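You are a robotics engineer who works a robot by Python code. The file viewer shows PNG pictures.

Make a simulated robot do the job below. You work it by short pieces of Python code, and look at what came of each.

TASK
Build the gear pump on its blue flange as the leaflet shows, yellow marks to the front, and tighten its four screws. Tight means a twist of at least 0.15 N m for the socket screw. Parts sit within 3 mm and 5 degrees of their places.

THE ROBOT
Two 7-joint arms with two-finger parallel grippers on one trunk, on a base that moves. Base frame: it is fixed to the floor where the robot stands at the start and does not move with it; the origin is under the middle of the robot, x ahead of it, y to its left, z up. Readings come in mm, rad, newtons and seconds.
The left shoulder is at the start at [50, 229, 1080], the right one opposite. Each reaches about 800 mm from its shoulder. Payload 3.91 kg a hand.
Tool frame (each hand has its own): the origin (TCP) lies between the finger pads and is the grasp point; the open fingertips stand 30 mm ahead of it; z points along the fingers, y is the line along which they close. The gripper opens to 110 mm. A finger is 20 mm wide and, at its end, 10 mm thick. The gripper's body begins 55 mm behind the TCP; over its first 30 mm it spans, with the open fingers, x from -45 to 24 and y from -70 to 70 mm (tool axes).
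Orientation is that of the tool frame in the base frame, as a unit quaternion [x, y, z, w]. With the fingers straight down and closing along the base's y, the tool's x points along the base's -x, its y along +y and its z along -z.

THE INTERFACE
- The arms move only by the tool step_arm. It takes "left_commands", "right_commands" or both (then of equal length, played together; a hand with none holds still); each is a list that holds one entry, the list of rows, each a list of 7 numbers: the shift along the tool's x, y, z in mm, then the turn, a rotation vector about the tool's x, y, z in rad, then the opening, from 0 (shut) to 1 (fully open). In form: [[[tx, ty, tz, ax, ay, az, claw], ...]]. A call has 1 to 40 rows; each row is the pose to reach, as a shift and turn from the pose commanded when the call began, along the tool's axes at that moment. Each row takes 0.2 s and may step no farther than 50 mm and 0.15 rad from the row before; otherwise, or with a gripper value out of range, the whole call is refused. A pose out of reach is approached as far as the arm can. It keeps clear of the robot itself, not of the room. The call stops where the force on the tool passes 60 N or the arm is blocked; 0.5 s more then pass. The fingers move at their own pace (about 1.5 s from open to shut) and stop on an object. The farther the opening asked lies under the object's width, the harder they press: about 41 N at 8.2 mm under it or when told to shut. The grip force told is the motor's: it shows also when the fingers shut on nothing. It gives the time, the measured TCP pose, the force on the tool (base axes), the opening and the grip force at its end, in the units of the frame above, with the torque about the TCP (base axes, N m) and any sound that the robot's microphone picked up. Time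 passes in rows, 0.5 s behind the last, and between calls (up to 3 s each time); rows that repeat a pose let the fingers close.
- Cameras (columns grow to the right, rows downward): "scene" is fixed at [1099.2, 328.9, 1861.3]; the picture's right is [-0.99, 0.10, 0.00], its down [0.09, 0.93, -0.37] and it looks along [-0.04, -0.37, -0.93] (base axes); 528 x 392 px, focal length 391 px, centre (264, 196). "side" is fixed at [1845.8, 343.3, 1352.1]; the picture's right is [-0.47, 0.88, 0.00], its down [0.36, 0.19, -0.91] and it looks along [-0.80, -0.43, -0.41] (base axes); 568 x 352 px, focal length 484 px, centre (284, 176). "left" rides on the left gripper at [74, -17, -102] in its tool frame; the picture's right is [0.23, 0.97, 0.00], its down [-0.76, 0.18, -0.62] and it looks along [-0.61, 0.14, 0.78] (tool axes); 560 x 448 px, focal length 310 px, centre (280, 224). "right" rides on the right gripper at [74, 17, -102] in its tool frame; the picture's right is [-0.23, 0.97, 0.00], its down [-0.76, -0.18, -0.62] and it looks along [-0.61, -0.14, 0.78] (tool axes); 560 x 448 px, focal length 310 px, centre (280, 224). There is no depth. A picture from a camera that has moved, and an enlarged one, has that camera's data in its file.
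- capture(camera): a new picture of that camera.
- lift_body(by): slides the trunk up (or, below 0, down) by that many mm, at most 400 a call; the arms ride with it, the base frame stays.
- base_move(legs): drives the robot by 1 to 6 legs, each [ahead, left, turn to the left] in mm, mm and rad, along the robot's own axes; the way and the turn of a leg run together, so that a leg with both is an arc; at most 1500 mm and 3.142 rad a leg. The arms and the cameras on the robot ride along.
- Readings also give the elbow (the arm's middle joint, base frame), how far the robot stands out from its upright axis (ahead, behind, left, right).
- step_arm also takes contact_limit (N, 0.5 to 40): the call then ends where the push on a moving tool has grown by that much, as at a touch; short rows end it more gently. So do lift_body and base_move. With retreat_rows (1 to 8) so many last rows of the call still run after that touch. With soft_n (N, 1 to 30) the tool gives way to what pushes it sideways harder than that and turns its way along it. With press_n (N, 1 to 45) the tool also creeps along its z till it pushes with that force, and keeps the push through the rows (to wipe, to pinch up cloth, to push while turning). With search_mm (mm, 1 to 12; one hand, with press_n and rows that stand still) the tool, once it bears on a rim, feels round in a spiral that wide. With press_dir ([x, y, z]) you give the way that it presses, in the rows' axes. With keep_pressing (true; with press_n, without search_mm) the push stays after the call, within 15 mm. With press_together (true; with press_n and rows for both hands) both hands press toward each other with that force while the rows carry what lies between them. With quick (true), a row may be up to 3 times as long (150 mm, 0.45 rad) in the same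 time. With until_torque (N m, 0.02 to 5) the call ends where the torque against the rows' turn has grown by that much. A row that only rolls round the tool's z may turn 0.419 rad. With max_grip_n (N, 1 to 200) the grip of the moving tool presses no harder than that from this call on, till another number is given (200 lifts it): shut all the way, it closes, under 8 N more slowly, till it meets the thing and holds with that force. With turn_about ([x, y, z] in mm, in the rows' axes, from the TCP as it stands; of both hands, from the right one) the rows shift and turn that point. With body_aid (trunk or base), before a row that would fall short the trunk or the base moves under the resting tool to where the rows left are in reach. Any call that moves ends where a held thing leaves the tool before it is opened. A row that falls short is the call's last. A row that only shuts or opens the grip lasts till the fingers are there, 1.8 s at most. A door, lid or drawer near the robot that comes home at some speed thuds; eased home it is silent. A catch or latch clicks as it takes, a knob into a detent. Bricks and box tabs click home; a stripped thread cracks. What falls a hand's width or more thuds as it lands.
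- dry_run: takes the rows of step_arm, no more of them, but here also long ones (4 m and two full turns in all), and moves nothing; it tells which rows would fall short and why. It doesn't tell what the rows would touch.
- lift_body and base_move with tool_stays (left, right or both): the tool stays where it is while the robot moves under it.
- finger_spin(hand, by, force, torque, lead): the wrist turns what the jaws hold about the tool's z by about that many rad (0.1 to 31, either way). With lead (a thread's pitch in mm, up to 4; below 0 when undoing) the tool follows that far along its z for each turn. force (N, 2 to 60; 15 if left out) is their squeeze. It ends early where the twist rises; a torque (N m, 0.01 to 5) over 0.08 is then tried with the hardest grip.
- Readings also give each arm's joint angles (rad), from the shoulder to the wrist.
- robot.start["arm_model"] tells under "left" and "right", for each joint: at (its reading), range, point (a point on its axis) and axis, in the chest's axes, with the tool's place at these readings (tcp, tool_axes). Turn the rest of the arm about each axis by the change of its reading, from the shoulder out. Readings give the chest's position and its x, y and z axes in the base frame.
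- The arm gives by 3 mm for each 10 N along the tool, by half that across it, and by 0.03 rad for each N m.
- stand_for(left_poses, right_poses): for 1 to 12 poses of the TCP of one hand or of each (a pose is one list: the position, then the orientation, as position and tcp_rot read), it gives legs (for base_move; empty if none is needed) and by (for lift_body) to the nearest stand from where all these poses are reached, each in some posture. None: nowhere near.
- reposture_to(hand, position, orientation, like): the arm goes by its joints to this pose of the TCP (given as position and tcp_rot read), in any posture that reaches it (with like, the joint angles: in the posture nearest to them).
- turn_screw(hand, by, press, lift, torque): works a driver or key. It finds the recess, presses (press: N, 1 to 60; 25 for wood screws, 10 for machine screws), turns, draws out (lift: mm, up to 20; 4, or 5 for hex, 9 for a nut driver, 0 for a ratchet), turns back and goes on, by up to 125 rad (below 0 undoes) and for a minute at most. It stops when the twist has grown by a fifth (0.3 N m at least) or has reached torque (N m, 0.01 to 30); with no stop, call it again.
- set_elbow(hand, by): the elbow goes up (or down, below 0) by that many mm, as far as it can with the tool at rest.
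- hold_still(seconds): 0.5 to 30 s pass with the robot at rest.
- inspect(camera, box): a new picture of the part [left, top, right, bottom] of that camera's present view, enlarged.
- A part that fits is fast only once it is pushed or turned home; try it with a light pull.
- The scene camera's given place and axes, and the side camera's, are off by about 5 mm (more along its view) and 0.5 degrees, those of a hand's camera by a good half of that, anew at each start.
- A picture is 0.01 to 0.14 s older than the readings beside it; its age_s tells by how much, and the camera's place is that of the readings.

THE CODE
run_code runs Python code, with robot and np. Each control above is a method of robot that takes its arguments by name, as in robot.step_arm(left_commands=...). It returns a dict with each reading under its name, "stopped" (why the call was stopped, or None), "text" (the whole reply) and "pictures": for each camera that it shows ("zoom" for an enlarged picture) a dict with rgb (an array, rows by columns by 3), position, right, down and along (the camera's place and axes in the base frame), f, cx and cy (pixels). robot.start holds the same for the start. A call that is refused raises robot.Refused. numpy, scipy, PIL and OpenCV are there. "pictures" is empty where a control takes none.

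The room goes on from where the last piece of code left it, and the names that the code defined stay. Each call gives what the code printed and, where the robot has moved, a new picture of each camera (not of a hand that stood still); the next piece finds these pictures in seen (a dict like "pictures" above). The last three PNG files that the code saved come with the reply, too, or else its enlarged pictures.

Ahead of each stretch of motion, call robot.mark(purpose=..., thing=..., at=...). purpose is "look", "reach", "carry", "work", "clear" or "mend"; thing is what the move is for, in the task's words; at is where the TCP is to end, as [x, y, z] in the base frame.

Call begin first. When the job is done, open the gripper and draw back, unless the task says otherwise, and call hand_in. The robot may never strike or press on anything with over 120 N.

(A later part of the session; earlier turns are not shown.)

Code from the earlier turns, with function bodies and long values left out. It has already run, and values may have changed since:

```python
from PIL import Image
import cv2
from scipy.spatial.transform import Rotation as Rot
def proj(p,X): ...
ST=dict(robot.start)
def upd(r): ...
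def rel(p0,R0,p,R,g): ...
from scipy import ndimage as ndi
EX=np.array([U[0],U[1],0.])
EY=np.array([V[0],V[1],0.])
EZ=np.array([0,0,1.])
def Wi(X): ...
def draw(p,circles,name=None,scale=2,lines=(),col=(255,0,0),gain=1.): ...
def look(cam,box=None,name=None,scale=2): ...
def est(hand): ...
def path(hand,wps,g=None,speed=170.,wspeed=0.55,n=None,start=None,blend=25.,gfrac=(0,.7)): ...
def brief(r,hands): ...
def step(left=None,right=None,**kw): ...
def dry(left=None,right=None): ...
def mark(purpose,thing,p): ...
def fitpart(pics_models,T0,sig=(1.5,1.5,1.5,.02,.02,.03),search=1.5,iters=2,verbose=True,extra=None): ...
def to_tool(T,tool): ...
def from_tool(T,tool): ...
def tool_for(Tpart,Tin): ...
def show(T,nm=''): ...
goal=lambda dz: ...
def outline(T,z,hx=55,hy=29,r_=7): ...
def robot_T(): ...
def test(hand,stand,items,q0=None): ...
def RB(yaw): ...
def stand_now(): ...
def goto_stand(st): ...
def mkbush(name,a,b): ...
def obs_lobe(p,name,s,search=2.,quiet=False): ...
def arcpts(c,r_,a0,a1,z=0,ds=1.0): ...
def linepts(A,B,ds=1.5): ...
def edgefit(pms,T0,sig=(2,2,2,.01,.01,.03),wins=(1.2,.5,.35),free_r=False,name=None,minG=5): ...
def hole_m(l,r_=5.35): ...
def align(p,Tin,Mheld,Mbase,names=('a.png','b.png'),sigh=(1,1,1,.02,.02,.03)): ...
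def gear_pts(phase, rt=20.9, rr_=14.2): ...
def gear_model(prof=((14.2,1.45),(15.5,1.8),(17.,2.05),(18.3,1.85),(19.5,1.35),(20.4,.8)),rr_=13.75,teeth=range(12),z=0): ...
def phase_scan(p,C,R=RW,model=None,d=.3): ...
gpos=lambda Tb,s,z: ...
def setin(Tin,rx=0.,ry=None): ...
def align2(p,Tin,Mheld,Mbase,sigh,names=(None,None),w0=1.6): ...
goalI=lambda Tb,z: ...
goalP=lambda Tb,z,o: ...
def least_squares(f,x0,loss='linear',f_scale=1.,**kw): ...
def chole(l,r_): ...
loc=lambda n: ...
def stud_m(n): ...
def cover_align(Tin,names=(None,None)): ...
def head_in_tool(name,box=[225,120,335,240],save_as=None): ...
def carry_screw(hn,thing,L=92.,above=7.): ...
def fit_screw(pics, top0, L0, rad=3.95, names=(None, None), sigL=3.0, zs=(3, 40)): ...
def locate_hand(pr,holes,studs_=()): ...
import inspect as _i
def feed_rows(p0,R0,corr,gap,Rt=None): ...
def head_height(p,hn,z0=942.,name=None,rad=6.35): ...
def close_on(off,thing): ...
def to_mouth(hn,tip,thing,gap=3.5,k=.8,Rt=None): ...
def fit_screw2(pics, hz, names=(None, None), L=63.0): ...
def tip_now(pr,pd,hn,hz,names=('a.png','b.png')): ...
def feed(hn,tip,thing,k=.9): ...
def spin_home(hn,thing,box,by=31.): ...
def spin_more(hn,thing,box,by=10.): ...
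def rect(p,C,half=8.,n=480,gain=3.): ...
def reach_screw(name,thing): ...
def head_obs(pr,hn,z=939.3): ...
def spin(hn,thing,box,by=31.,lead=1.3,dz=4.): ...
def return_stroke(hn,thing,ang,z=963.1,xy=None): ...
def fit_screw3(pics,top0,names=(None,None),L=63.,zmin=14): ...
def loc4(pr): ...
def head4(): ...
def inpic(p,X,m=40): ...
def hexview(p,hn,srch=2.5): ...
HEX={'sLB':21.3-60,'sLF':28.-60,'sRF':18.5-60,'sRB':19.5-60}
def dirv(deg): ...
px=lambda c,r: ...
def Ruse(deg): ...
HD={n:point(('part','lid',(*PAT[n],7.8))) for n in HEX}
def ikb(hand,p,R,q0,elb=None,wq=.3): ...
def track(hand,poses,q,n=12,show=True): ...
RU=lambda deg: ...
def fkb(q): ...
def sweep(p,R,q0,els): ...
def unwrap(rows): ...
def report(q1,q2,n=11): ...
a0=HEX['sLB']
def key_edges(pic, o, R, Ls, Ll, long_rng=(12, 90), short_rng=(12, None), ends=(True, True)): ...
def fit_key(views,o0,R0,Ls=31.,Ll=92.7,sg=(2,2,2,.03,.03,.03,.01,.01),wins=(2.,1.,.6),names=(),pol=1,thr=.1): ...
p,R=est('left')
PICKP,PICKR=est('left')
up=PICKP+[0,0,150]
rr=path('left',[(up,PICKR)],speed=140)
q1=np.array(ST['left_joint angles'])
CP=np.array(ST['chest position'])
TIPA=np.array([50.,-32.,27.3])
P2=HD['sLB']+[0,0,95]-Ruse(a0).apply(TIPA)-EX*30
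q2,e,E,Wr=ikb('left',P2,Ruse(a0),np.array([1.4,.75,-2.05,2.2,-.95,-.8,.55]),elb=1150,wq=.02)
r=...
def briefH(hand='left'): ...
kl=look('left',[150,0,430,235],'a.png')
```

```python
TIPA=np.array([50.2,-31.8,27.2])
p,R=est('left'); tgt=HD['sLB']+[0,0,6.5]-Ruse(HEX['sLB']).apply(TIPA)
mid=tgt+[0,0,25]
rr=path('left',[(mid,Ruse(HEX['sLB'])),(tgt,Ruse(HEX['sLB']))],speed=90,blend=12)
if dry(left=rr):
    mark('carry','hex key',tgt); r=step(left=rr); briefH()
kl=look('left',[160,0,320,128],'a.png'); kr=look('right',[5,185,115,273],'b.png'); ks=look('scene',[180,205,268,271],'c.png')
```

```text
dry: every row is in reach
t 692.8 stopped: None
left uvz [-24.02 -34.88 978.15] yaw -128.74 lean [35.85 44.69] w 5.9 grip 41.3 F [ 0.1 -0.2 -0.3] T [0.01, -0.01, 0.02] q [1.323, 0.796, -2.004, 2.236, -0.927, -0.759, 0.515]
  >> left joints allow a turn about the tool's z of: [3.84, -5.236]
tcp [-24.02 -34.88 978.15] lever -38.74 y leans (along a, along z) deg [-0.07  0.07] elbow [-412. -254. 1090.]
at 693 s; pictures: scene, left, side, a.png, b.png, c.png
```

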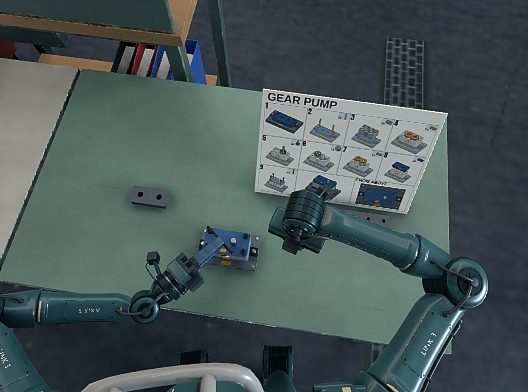

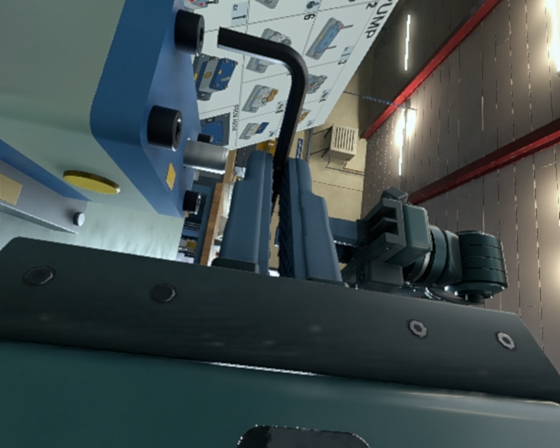

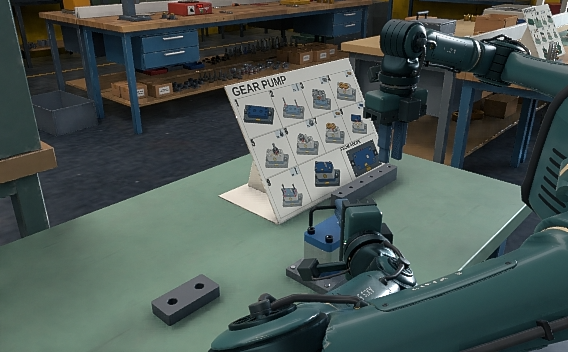

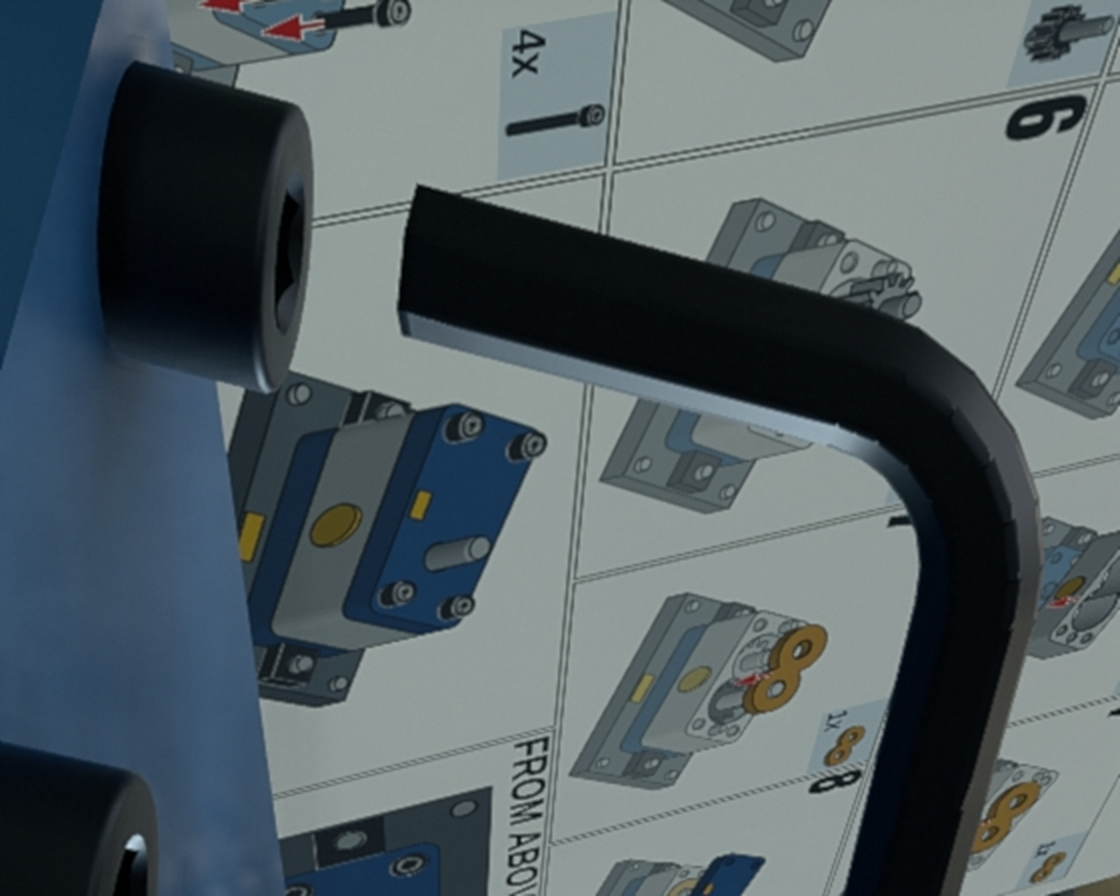

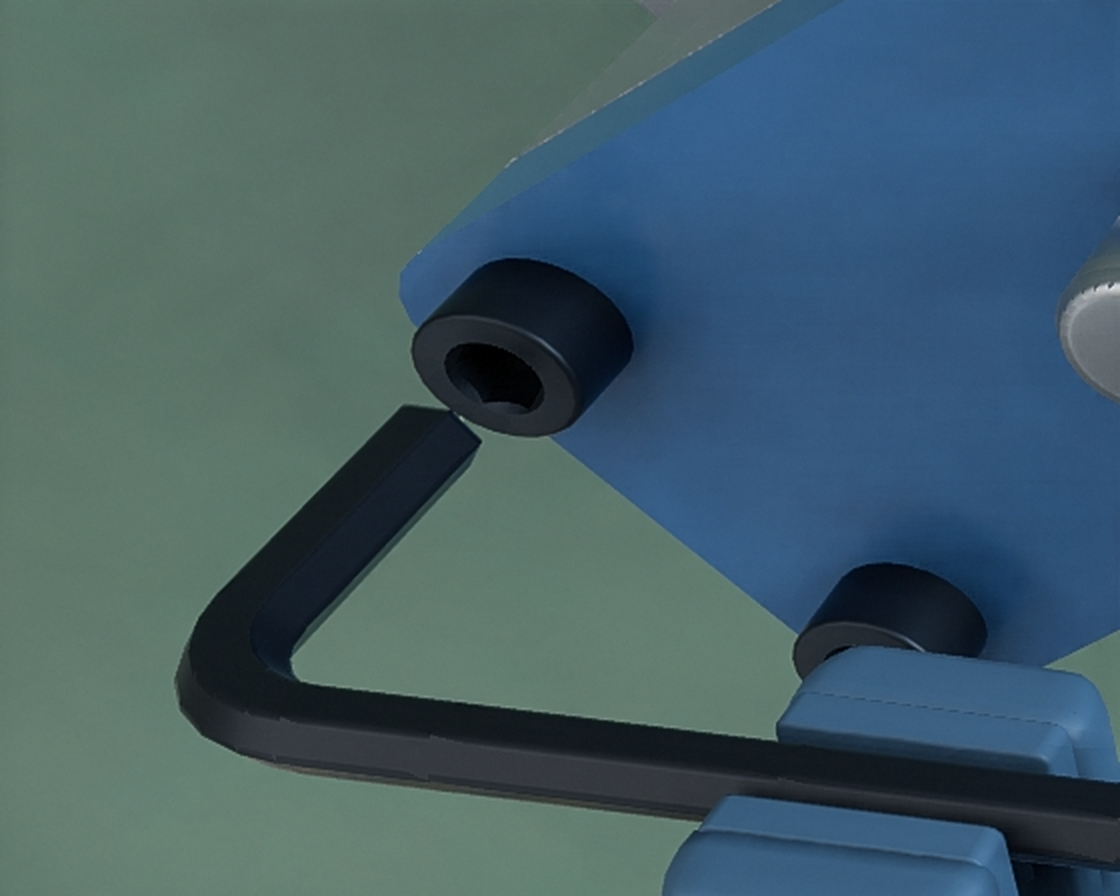

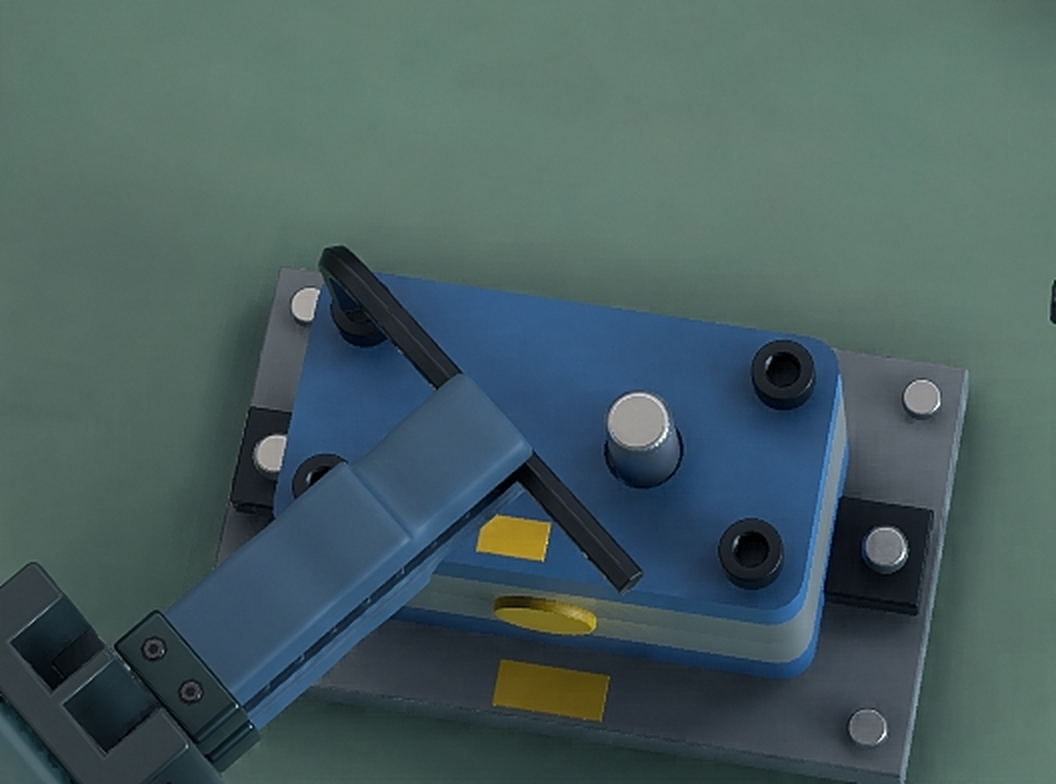

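```python
def align(pic,hn,RH=6.42,wins=(2.5,1.,.5)):
    top=HD[hn]; bot=top-[0,0,7.8]; c=pic['position']-top; el=c[2]; dist=np.linalg.norm(c[:2]); c=c*[1,1,0]/dist; s=np.cross(EZ,c)
    P=[];N=[];T=[]
    for sg in(1,-1):
        for z in np.arange(.8,7.,.3): P.append(bot+EZ*z+sg*s*RH+c*RH*RH/dist);N.append(sg*s);T.append(EZ)
    for a in np.radians(np.arange(-80,81,5)):
        n=c*np.cos(a)+s*np.sin(a); P.append(bot+n*RH);N.append(n*.3-EZ);T.append(np.cross(EZ,n))
        n=-c*np.cos(a)+s*np.sin(a); P.append(top+n*(RH-.12)-EZ*.1);N.append(n*.3+EZ);T.append(np.cross(EZ,n))
    P,N,T=map(np.array,(P,N,T)); u0=proj(pic,P); tg=proj(pic,P+.1*T)-u0; tg/=np.linalg.norm(tg,axis=1)[:,None]; nn=np.c_[tg[:,1],-tg[:,0]]
    cen=proj(pic,(top+bot)/2); nn*=np.sign(((u0-cen)*nn).sum(1))[:,None]; mm=np.linalg.norm(top-pic['position'])/pic['f']
    im=np.log(np.array(pic['rgb']).astype(float).sum(-1)+20); x=np.zeros(3)
    for w in wins:
        u=cen+(u0-cen)*(1+x[2])+x[:2]; ss=np.linspace(-w,w,61)/mm
        S=lambda o_:ndi.map_coordinates(im,[u[:,1,None]+(ss+o_)*nn[:,1,None]-.5,u[:,0,None]+(ss+o_)*nn[:,0,None]-.5],order=1,mode='nearest')
        g=S(1.)-S(-1.); j=g.argmax(1); ok=(g.max(1)>.1)&(j>0)&(j<60); ue=u+ss[j][:,None]*nn
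        f=lambda x:np.r_[((cen+(u0-cen)*(1+x[2])+x[:2]-ue)*nn).sum(1)[ok]*mm/.15,x[2]/.02]
        x=least_squares(f,x,loss='cauchy',x_scale=[1,1,.01]).x
    q=dict(pic); q['cx']=pic['cx']+x[0]; q['cy']=pic['cy']+x[1]; q['_head']=cen+(u0-cen)*(1+x[2])+x[:2]
    print(' ',pic['cam'],'head shift mm',(x[:2]*mm).round(2),'scale %.3f'%x[2],'n',int(ok.sum()))
    return q
KIN=(np.array([50.2,.2,27.2]),Rot.from_rotvec([0,0,np.pi])); LS=32.0
def box_at(cam,X,w,h):
    full=look(cam); u=proj(full,X); H,Wd=np.array(full['rgb']).shape[:2]
    l=int(np.clip(u[0]-w/2,0,Wd-w)); t=int(np.clip(u[1]-h/2,0,H-h)); return [l,t,l+w,t+h]
def measure_key(hn,cams=('left','right','side'),short=(12,None),tipvis=True,save=True,sgrot=.012,long=(12,36)):
    p,R=est('left'); o=p+R.apply(KIN[0]); Rk=R*KIN[1]; views=[]
    for cam in cams:
        X=HD[hn]+[0,0,16]+Rk.apply([8,0,0])
        box=[160,0,320,128] if cam=='left' else box_at(cam,X,*{'right':(110,88),'side':(84,52),'scene':(72,54)}[cam])
        pic=align(look(cam,box),hn); views.append((pic,dict(long_rng=long,short_rng=short,ends=(False,tipvis))))
    o,Rk,_,_=fit_key(views,o,Rk,LS,92.,sg=(2,2,2,sgrot*3,sgrot/2,sgrot,.01,.01),wins=(2.,1.,.5))
    if save:
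        for (pic,kw),nm in zip(views,('a.png','b.png','c.png')):
            im=draw(pic,[],gain=1.6)
            for pts,col in((proj(pic,key_edges(pic,o,Rk,LS,92.,**kw)[0]),(255,0,0)),(pic['_head'],(0,255,0))):
                for u in pts*2-.5: cv2.circle(im,(int(u[0]*16),int(u[1]*16)),18,col,-1,cv2.LINE_AA,4)
            Image.fromarray(im).save(nm)
    tip=o+Rk.apply([0,LS,0]); a=Rk.apply([1,0,0]); ang=np.degrees(np.arctan2(a@EY,a@EX)); d=tip-HD[hn]; up=-Rk.apply([0,1,0])
    print('tip-head (a,z,up)',np.array([d@dirv(ang),d@dirv(ang+90),d[2]]).round(2),'lever %.2f'%ang,'socket',HEX[hn],'leg leans (a,z) deg',np.degrees([up@dirv(ang),up@dirv(ang+90)]).round(2))
    print('corner in tool',R.inv().apply(o-p).round(2),'rot in tool',np.degrees((KIN[1].inv()*R.inv()*Rk).as_rotvec()).round(2))
    return o,Rk,tip
oK,RKk,tipK=measure_key('sLB')
```

```text
left head shift mm [-0.37 -1.19] scale -0.114 n 93
  right head shift mm [ 0.9  -1.14] scale 0.005 n 108
  side head shift mm [-0.08 -0.01] scale -0.004 n 105
key fit: shift [-0.54  0.08 -0.91] turn deg [-0.19 -0.58 -0.18] Ls 32.00 Ll 92.00 n [34, 85, 100] med 0.12
tip-head (a,z,up) [-1.32 -1.26  6.51] lever -38.13 socket -38.7 leg leans (a,z) deg [-0.29  0.3 ]
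corner in tool [50.74  0.12 26.29] rot in tool [-0.19 -0.58 -0.18]
at 693 s; pictures: a.png, b.png, c.png
```

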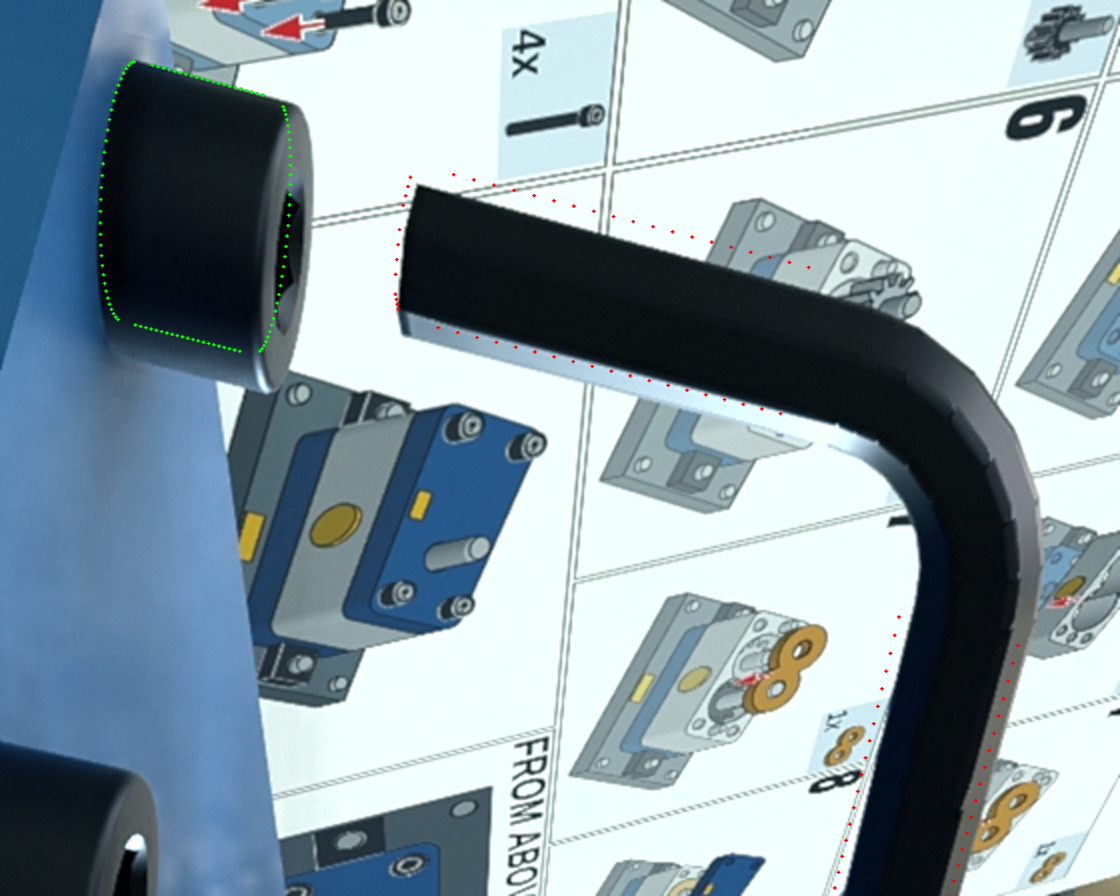

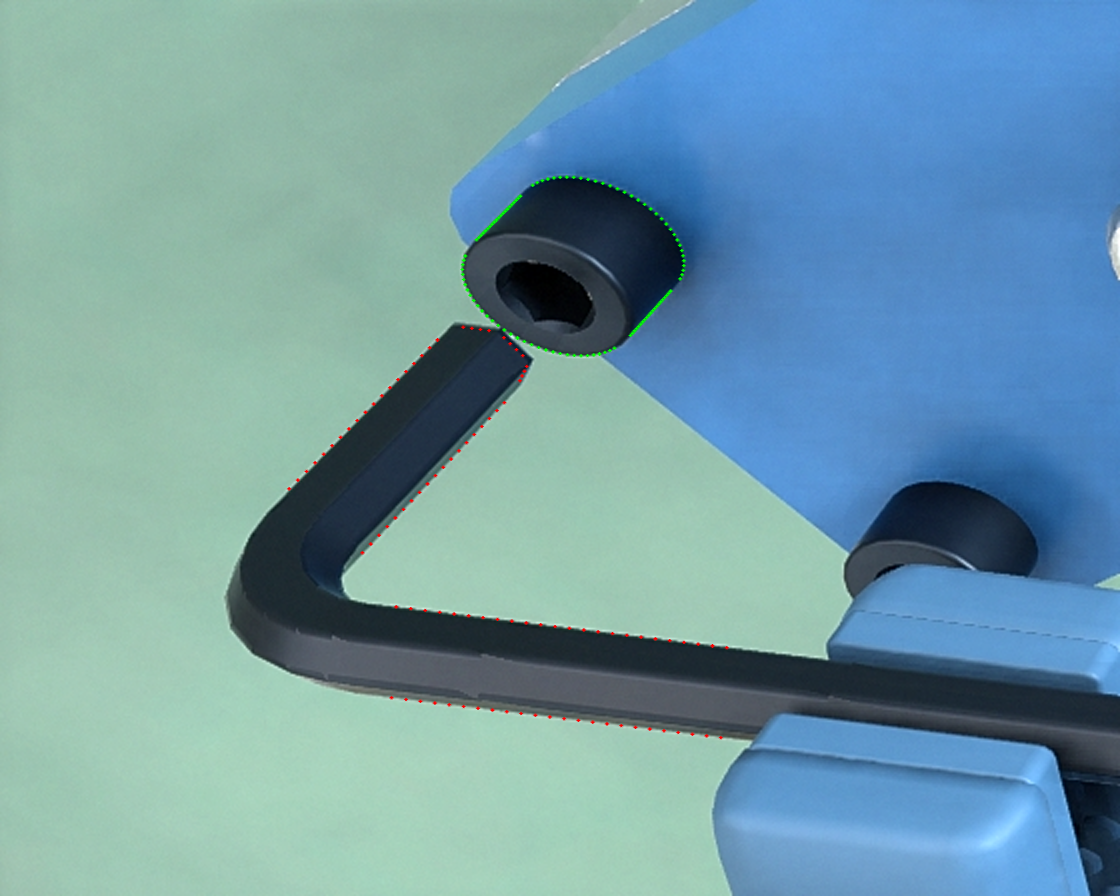

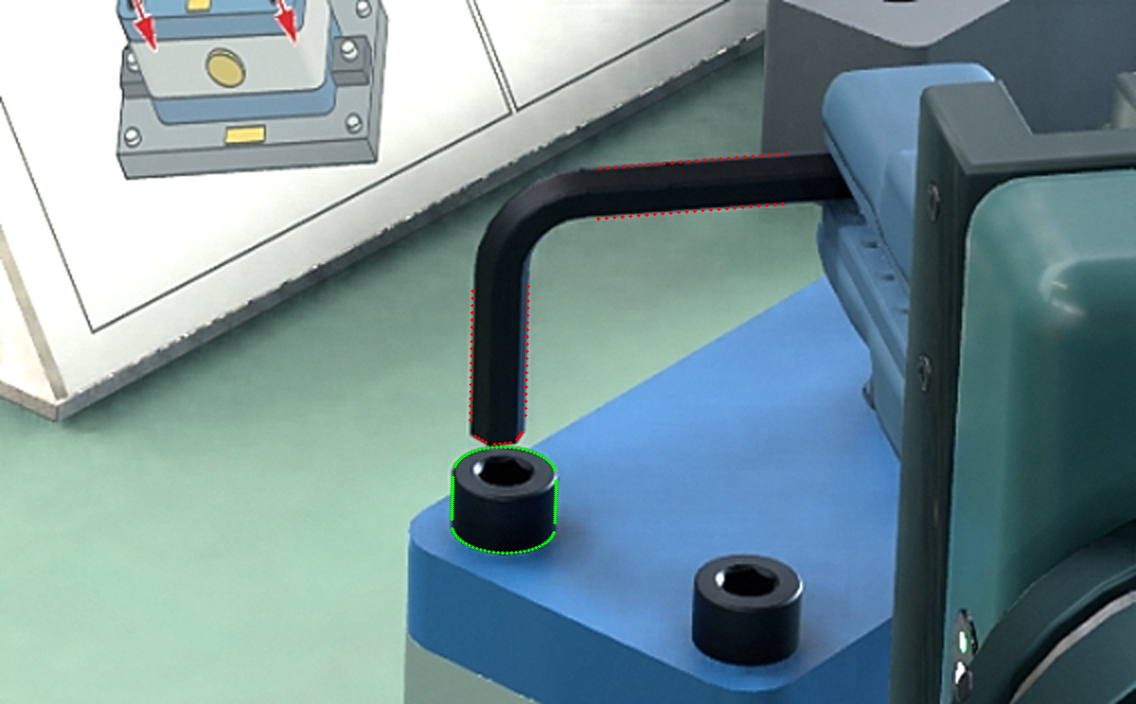

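```python
src=_i.getsource(align).replace("P,N,T=map(np.array,(P,N,T));","P,N,T=map(np.array,(P,N,T))\n    if pic['cam']=='left':\n        k=(P-top)@est('left')[1].apply([-1,0,0])<2.; P,N,T=P[k],N[k],T[k]\n   ").replace("x[2]/.02]","x[2]/.002]").replace("RH=6.42","RH=6.45")
exec(src.replace("\n    u0=proj","\n    u0=proj"))
_ke=key_edges
def key_edges(pic,o,R,Ls,Ll,**kw):
    P,N,T=_ke(pic,o,R,Ls,Ll,**kw)
    if pic['cam']=='left' and '_head' in pic:
        n=R.inv().apply(N); k=(n[:,0]<-.5)|(n[:,1]>.5); P,N,T=P[k],N[k],T[k]
    return P,N,T
RK=3.42
oK,RKk,tipK=measure_key('sLB')
_=measure_key('sLB',cams=('left','right'),save=False)
_=measure_key('sLB',cams=('side','right'),save=False)
```

```text
left head shift mm [0.24 0.1 ] scale -0.000 n 59
  right head shift mm [ 0.89 -1.15] scale 0.001 n 108
  side head shift mm [-0.08 -0.02] scale -0.002 n 104
key fit: shift [-0.54  0.27 -0.99] turn deg [ 0.22 -0.62 -0.45] Ls 32.00 Ll 92.00 n [47, 100, 100] med 0.08
tip-head (a,z,up) [-1.17 -1.1   6.33] lever -38.09 socket -38.7 leg leans (a,z) deg [-0.56 -0.1 ]
corner in tool [50.74 -0.07 26.21] rot in tool [ 0.22 -0.62 -0.45]
  left head shift mm [0.24 0.1 ] scale -0.000 n 61
  right head shift mm [ 0.89 -1.15] scale 0.001 n 108
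key fit: shift [-0.43  0.34 -1.07] turn deg [ 0.29 -0.22 -0.13] Ls 32.00 Ll 92.00 n [47, 100] med 0.04
tip-head (a,z,up) [-1.22 -1.15  6.26] lever -38.49 socket -38.7 leg leans (a,z) deg [-0.25 -0.18]
corner in tool [50.63 -0.14 26.13] rot in tool [ 0.29 -0.22 -0.13]
  side head shift mm [-0.07 -0.02] scale -0.003 n 105
  right head shift mm [ 0.89 -1.14] scale 0.001 n 107
key fit: shift [-0.47  0.16 -0.91] turn deg [ 0.11 -0.57 -0.32] Ls 32.00 Ll 92.00 n [100, 99] med 0.08
tip-head (a,z,up) [-1.17 -1.09  6.44] lever -38.14 socket -38.7 leg leans (a,z) deg [-0.44  0.01]
corner in tool [50.67  0.04 26.29] rot in tool [ 0.11 -0.57 -0.32]
at 693 s; pictures: a.png, b.png, c.png
```

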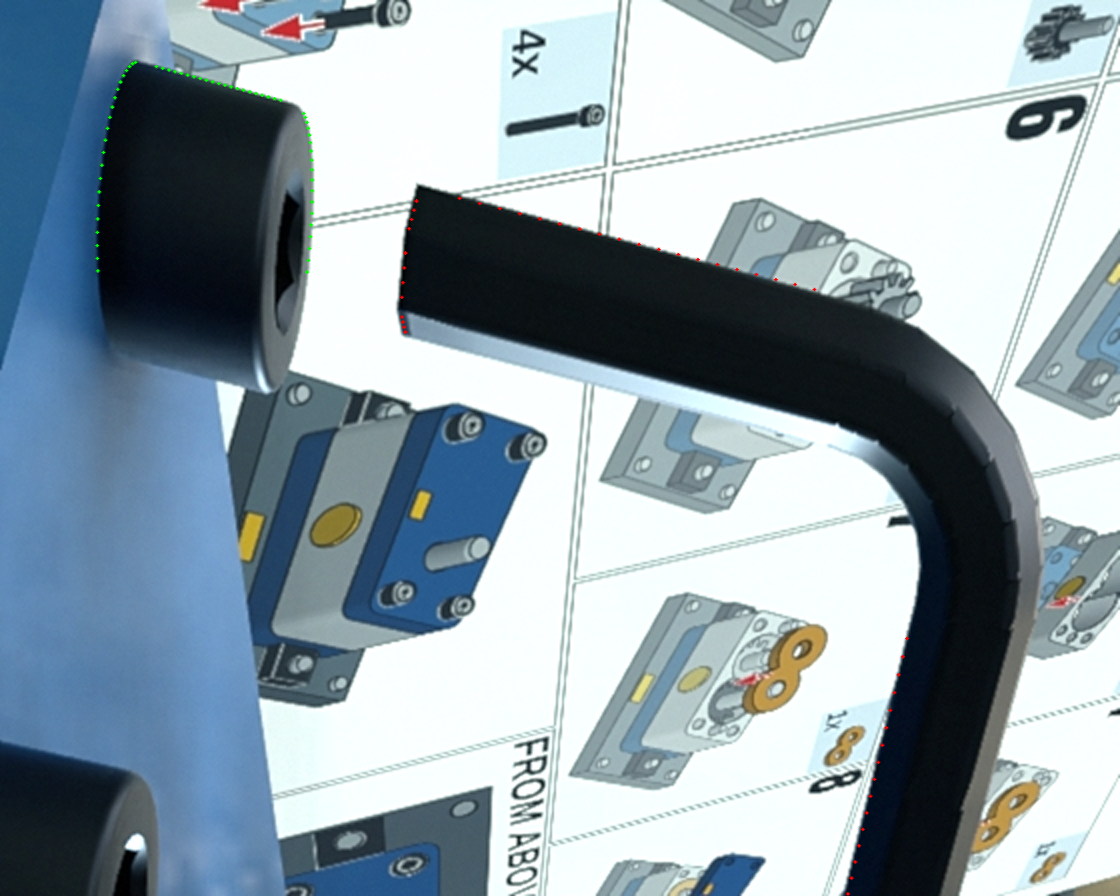

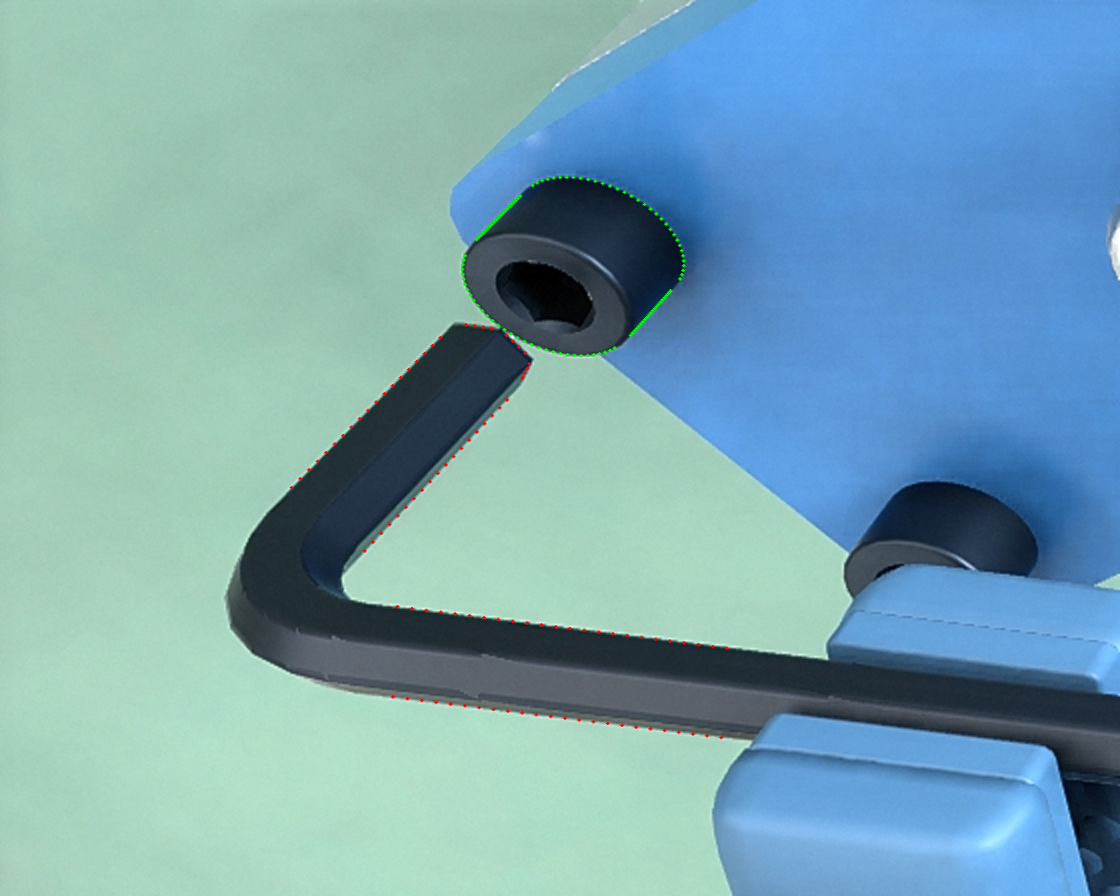

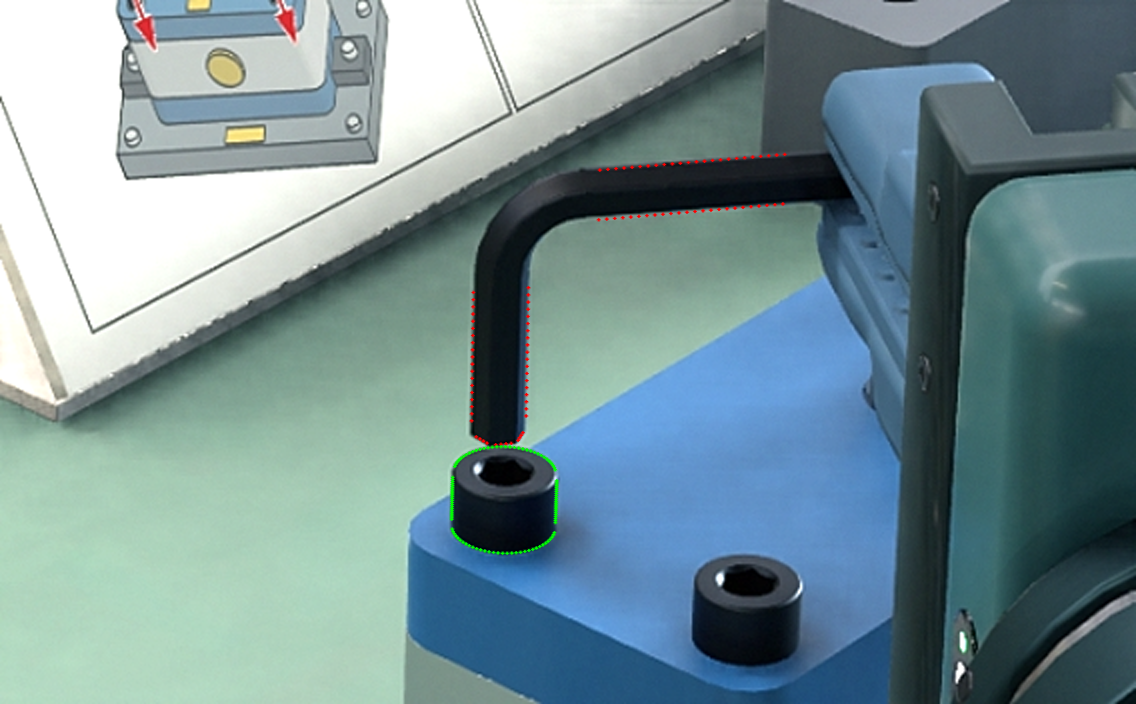

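```python
def key_rows(o,Rk,hn,hs,k=1.,ang=None,level=False):
    """rows that put the key's tip over head hn at the heights hs"""
    p,R=est('left'); tip=o+Rk.apply([0,LS,0]); a=Rk.apply([1,0,0]); a_now=np.degrees(np.arctan2(a@EY,a@EX))
    dR=Rot.from_rotvec(EZ*np.radians((HEX[hn] if ang is None else ang)-a_now))
    if level: dR=Ruse(HEX[hn] if ang is None else ang)*KIN[1]*Rk.inv()
    out=[]
    for i,hh in enumerate(hs):
        f=min(1,(i+1)/min(2,len(hs))); Ri=Rot.from_rotvec(dR.as_rotvec()*f)
        t=tip+(HD[hn]-tip)*[k*f,k*f,0]; t[2]=HD[hn][2]+hh; pi=t+Ri.apply(p-tip); out.append((pi,Ri*R))
    return [rel(p,R,a,b,0.) for a,b in out],out[-1][0]
rr,tg=key_rows(oK,RKk,'sLB',[4.8,2.8,1.8],k=.9); print(np.round(rr,3))
mark('carry','hex key',tg); r=step(left=rr); briefH()
oK,RKk,tipK=measure_key('sLB')
```

```text
[[-0.377 -1.532  0.237  0.    -0.005  0.     0.   ]
 [-0.752 -3.532  0.475  0.    -0.011  0.     0.   ]
 [-0.75  -4.532  0.477  0.    -0.011  0.     0.   ]]
t 693.8 stopped: None
left uvz [-22.29 -34.61 973.51] yaw -129.43 lean [36.39 44.25] w 5.9 grip 41.0 F [ 1.   0.2 -0.3] T [-0.04, 0.02, -0.02] q [1.325, 0.789, -2.019, 2.222, -0.962, -0.756, 0.543]
  >> left joints allow a turn about the tool's z of: [3.84, -5.411]
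tcp [-22.29 -34.61 973.51] lever -39.43 y leans (along a, along z) deg [ 0.11 -0.1 ] elbow [-413. -254. 1085.]
  left head shift mm [ 0.46 -0.22] scale -0.001 n 61
  right head shift mm [ 0.44 -0.94] scale 0.001 n 97
  side head shift mm [-0.1  -0.01] scale -0.003 n 97
key fit: shift [-0.05  0.32 -1.37] turn deg [ 0.16 -0.45 -0.21] Ls 32.00 Ll 92.00 n [47, 80, 97] med 0.07
tip-head (a,z,up) [0.5  0.64 2.23] lever -38.98 socket -38.7 leg leans (a,z) deg [-0.1  -0.26]
corner in tool [50.25 -0.12 25.83] rot in tool [ 0.16 -0.45 -0.21]
at 694 s; pictures: scene, left, side, a.png, b.png, c.png
```

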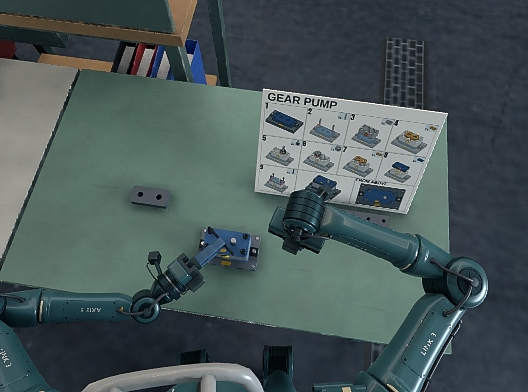

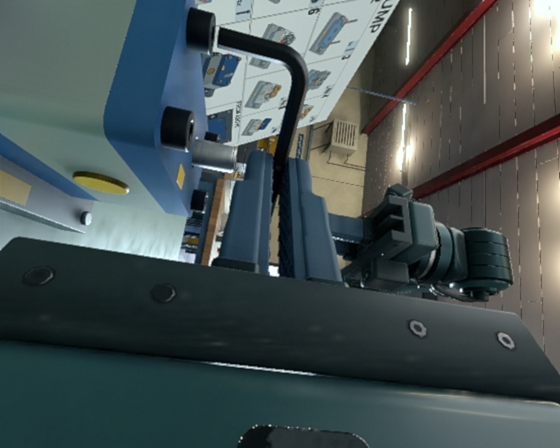

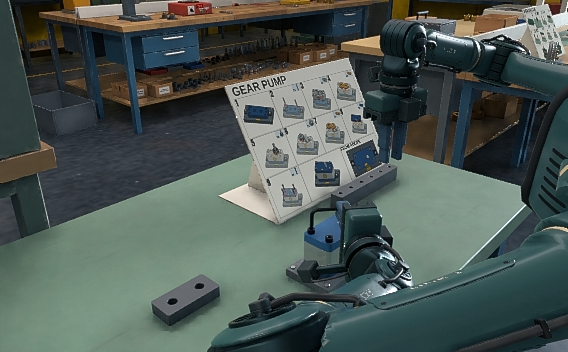

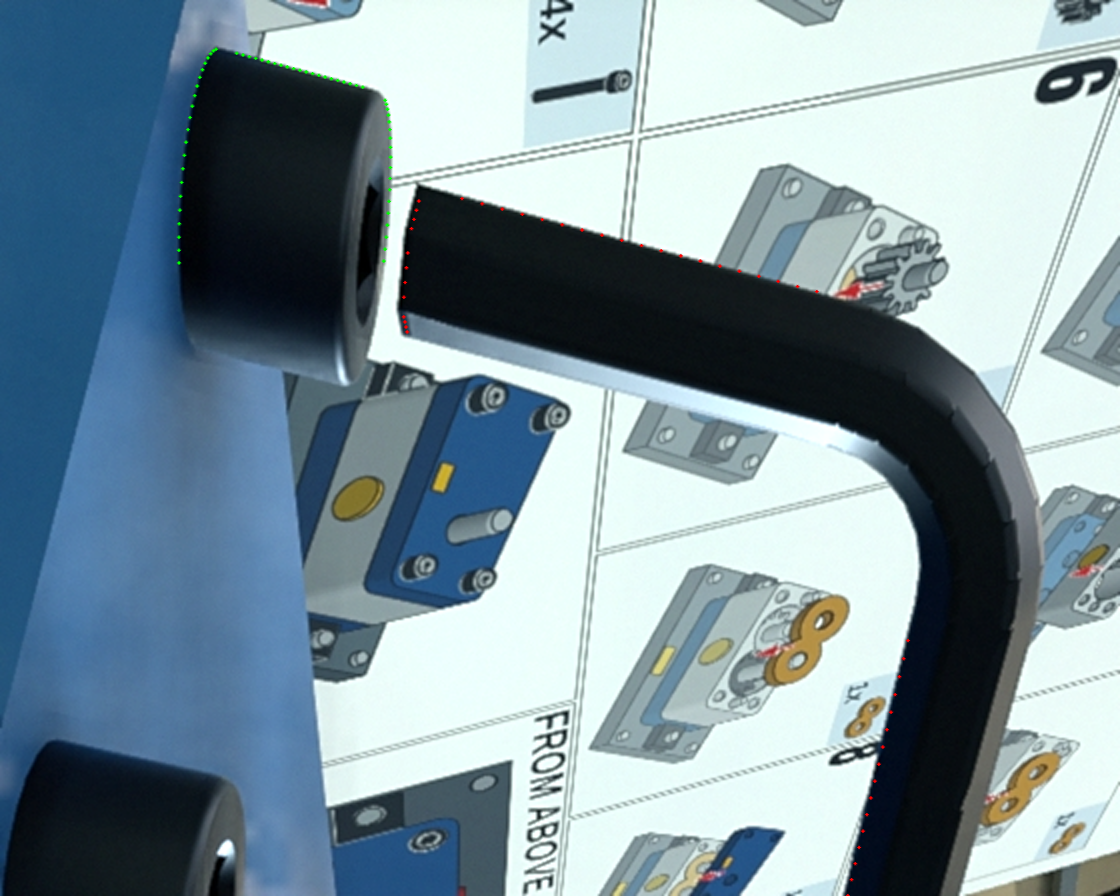

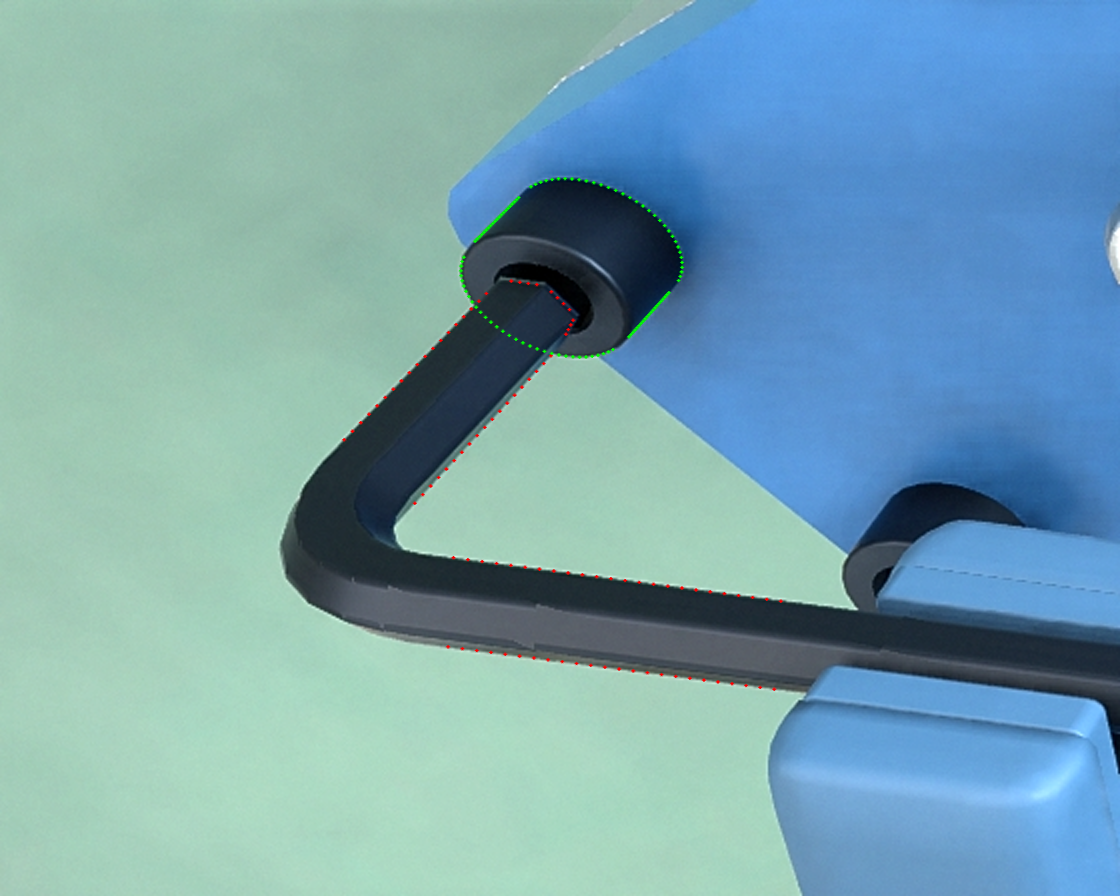

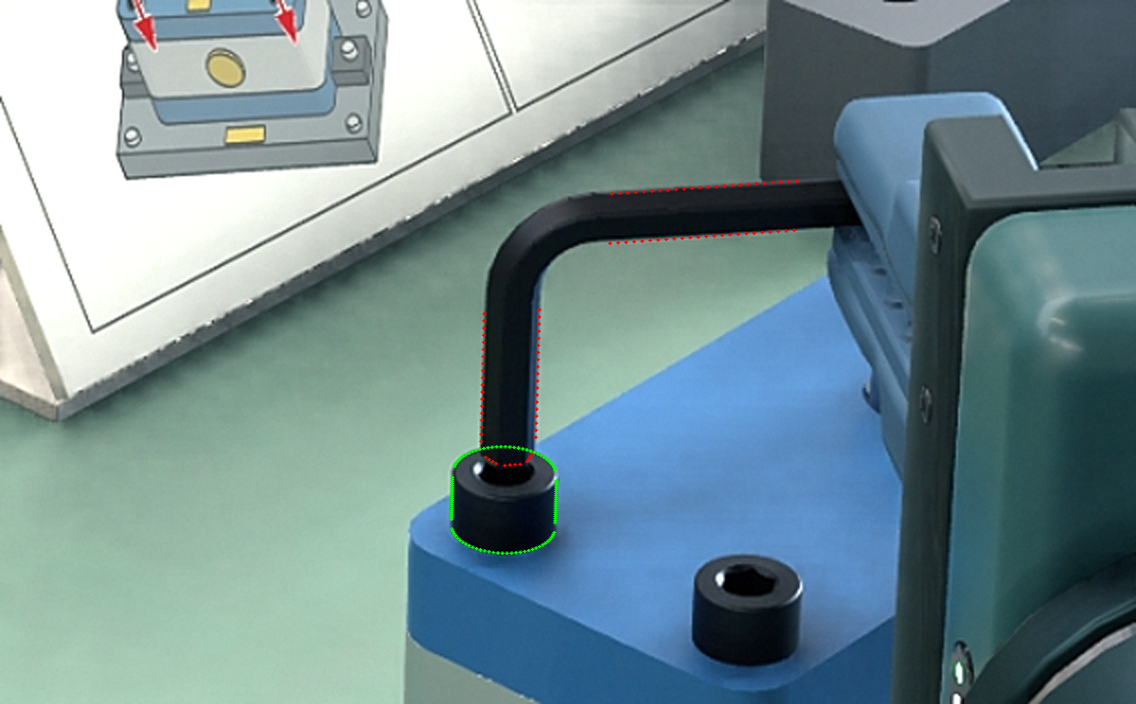

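```python
def lever(Rk):
    a=Rk.apply([1,0,0]); return np.degrees(np.arctan2(a@EY,a@EX))
rr,tg=key_rows(oK,RKk,'sLB',[1.7,1.,.2,-.7,-1.7,-2.7,-3.7,-4.6],k=.95,ang=lever(RKk))
mark('carry','hex key',tg); r=step(left=rr,contact_limit=2.5); briefH()
oK,RKk,tipK=measure_key('sLB',short=(12,25),tipvis=False)
```

```text
t 695.7 stopped: None
left uvz [-23.67 -34.5  966.67] yaw -129.43 lean [36.39 44.26] w 5.9 grip 40.9 F [-0.3  0.1 -0.5] T [0.01, 0.02, -0.02] q [1.306, 0.787, -2.019, 2.206, -0.988, -0.756, 0.553]
  >> left joints allow a turn about the tool's z of: [3.84, -5.411]
tcp [-23.67 -34.5  966.67] lever -39.43 y leans (along a, along z) deg [ 0.19 -0.02] elbow [-409. -255. 1085.]
  left head shift mm [ 0.17 -1.24] scale 0.000 n 59
  right head shift mm [ 0.52 -1.01] scale 0.001 n 98
  side head shift mm [-0.09 -0.02] scale -0.002 n 100
key fit: shift [ 0.94 -0.05 -0.92] turn deg [ 0.04 -0.29  0.21] Ls 32.00 Ll 92.00 n [29, 61, 74] med 0.06
tip-head (a,z,up) [ 0.08  0.19 -4.21] lever -39.14 socket -38.7 leg leans (a,z) deg [ 0.41 -0.06]
corner in tool [49.26  0.25 26.28] rot in tool [ 0.04 -0.29  0.21]
at 696 s; pictures: scene, left, side, a.png, b.png, c.png
```

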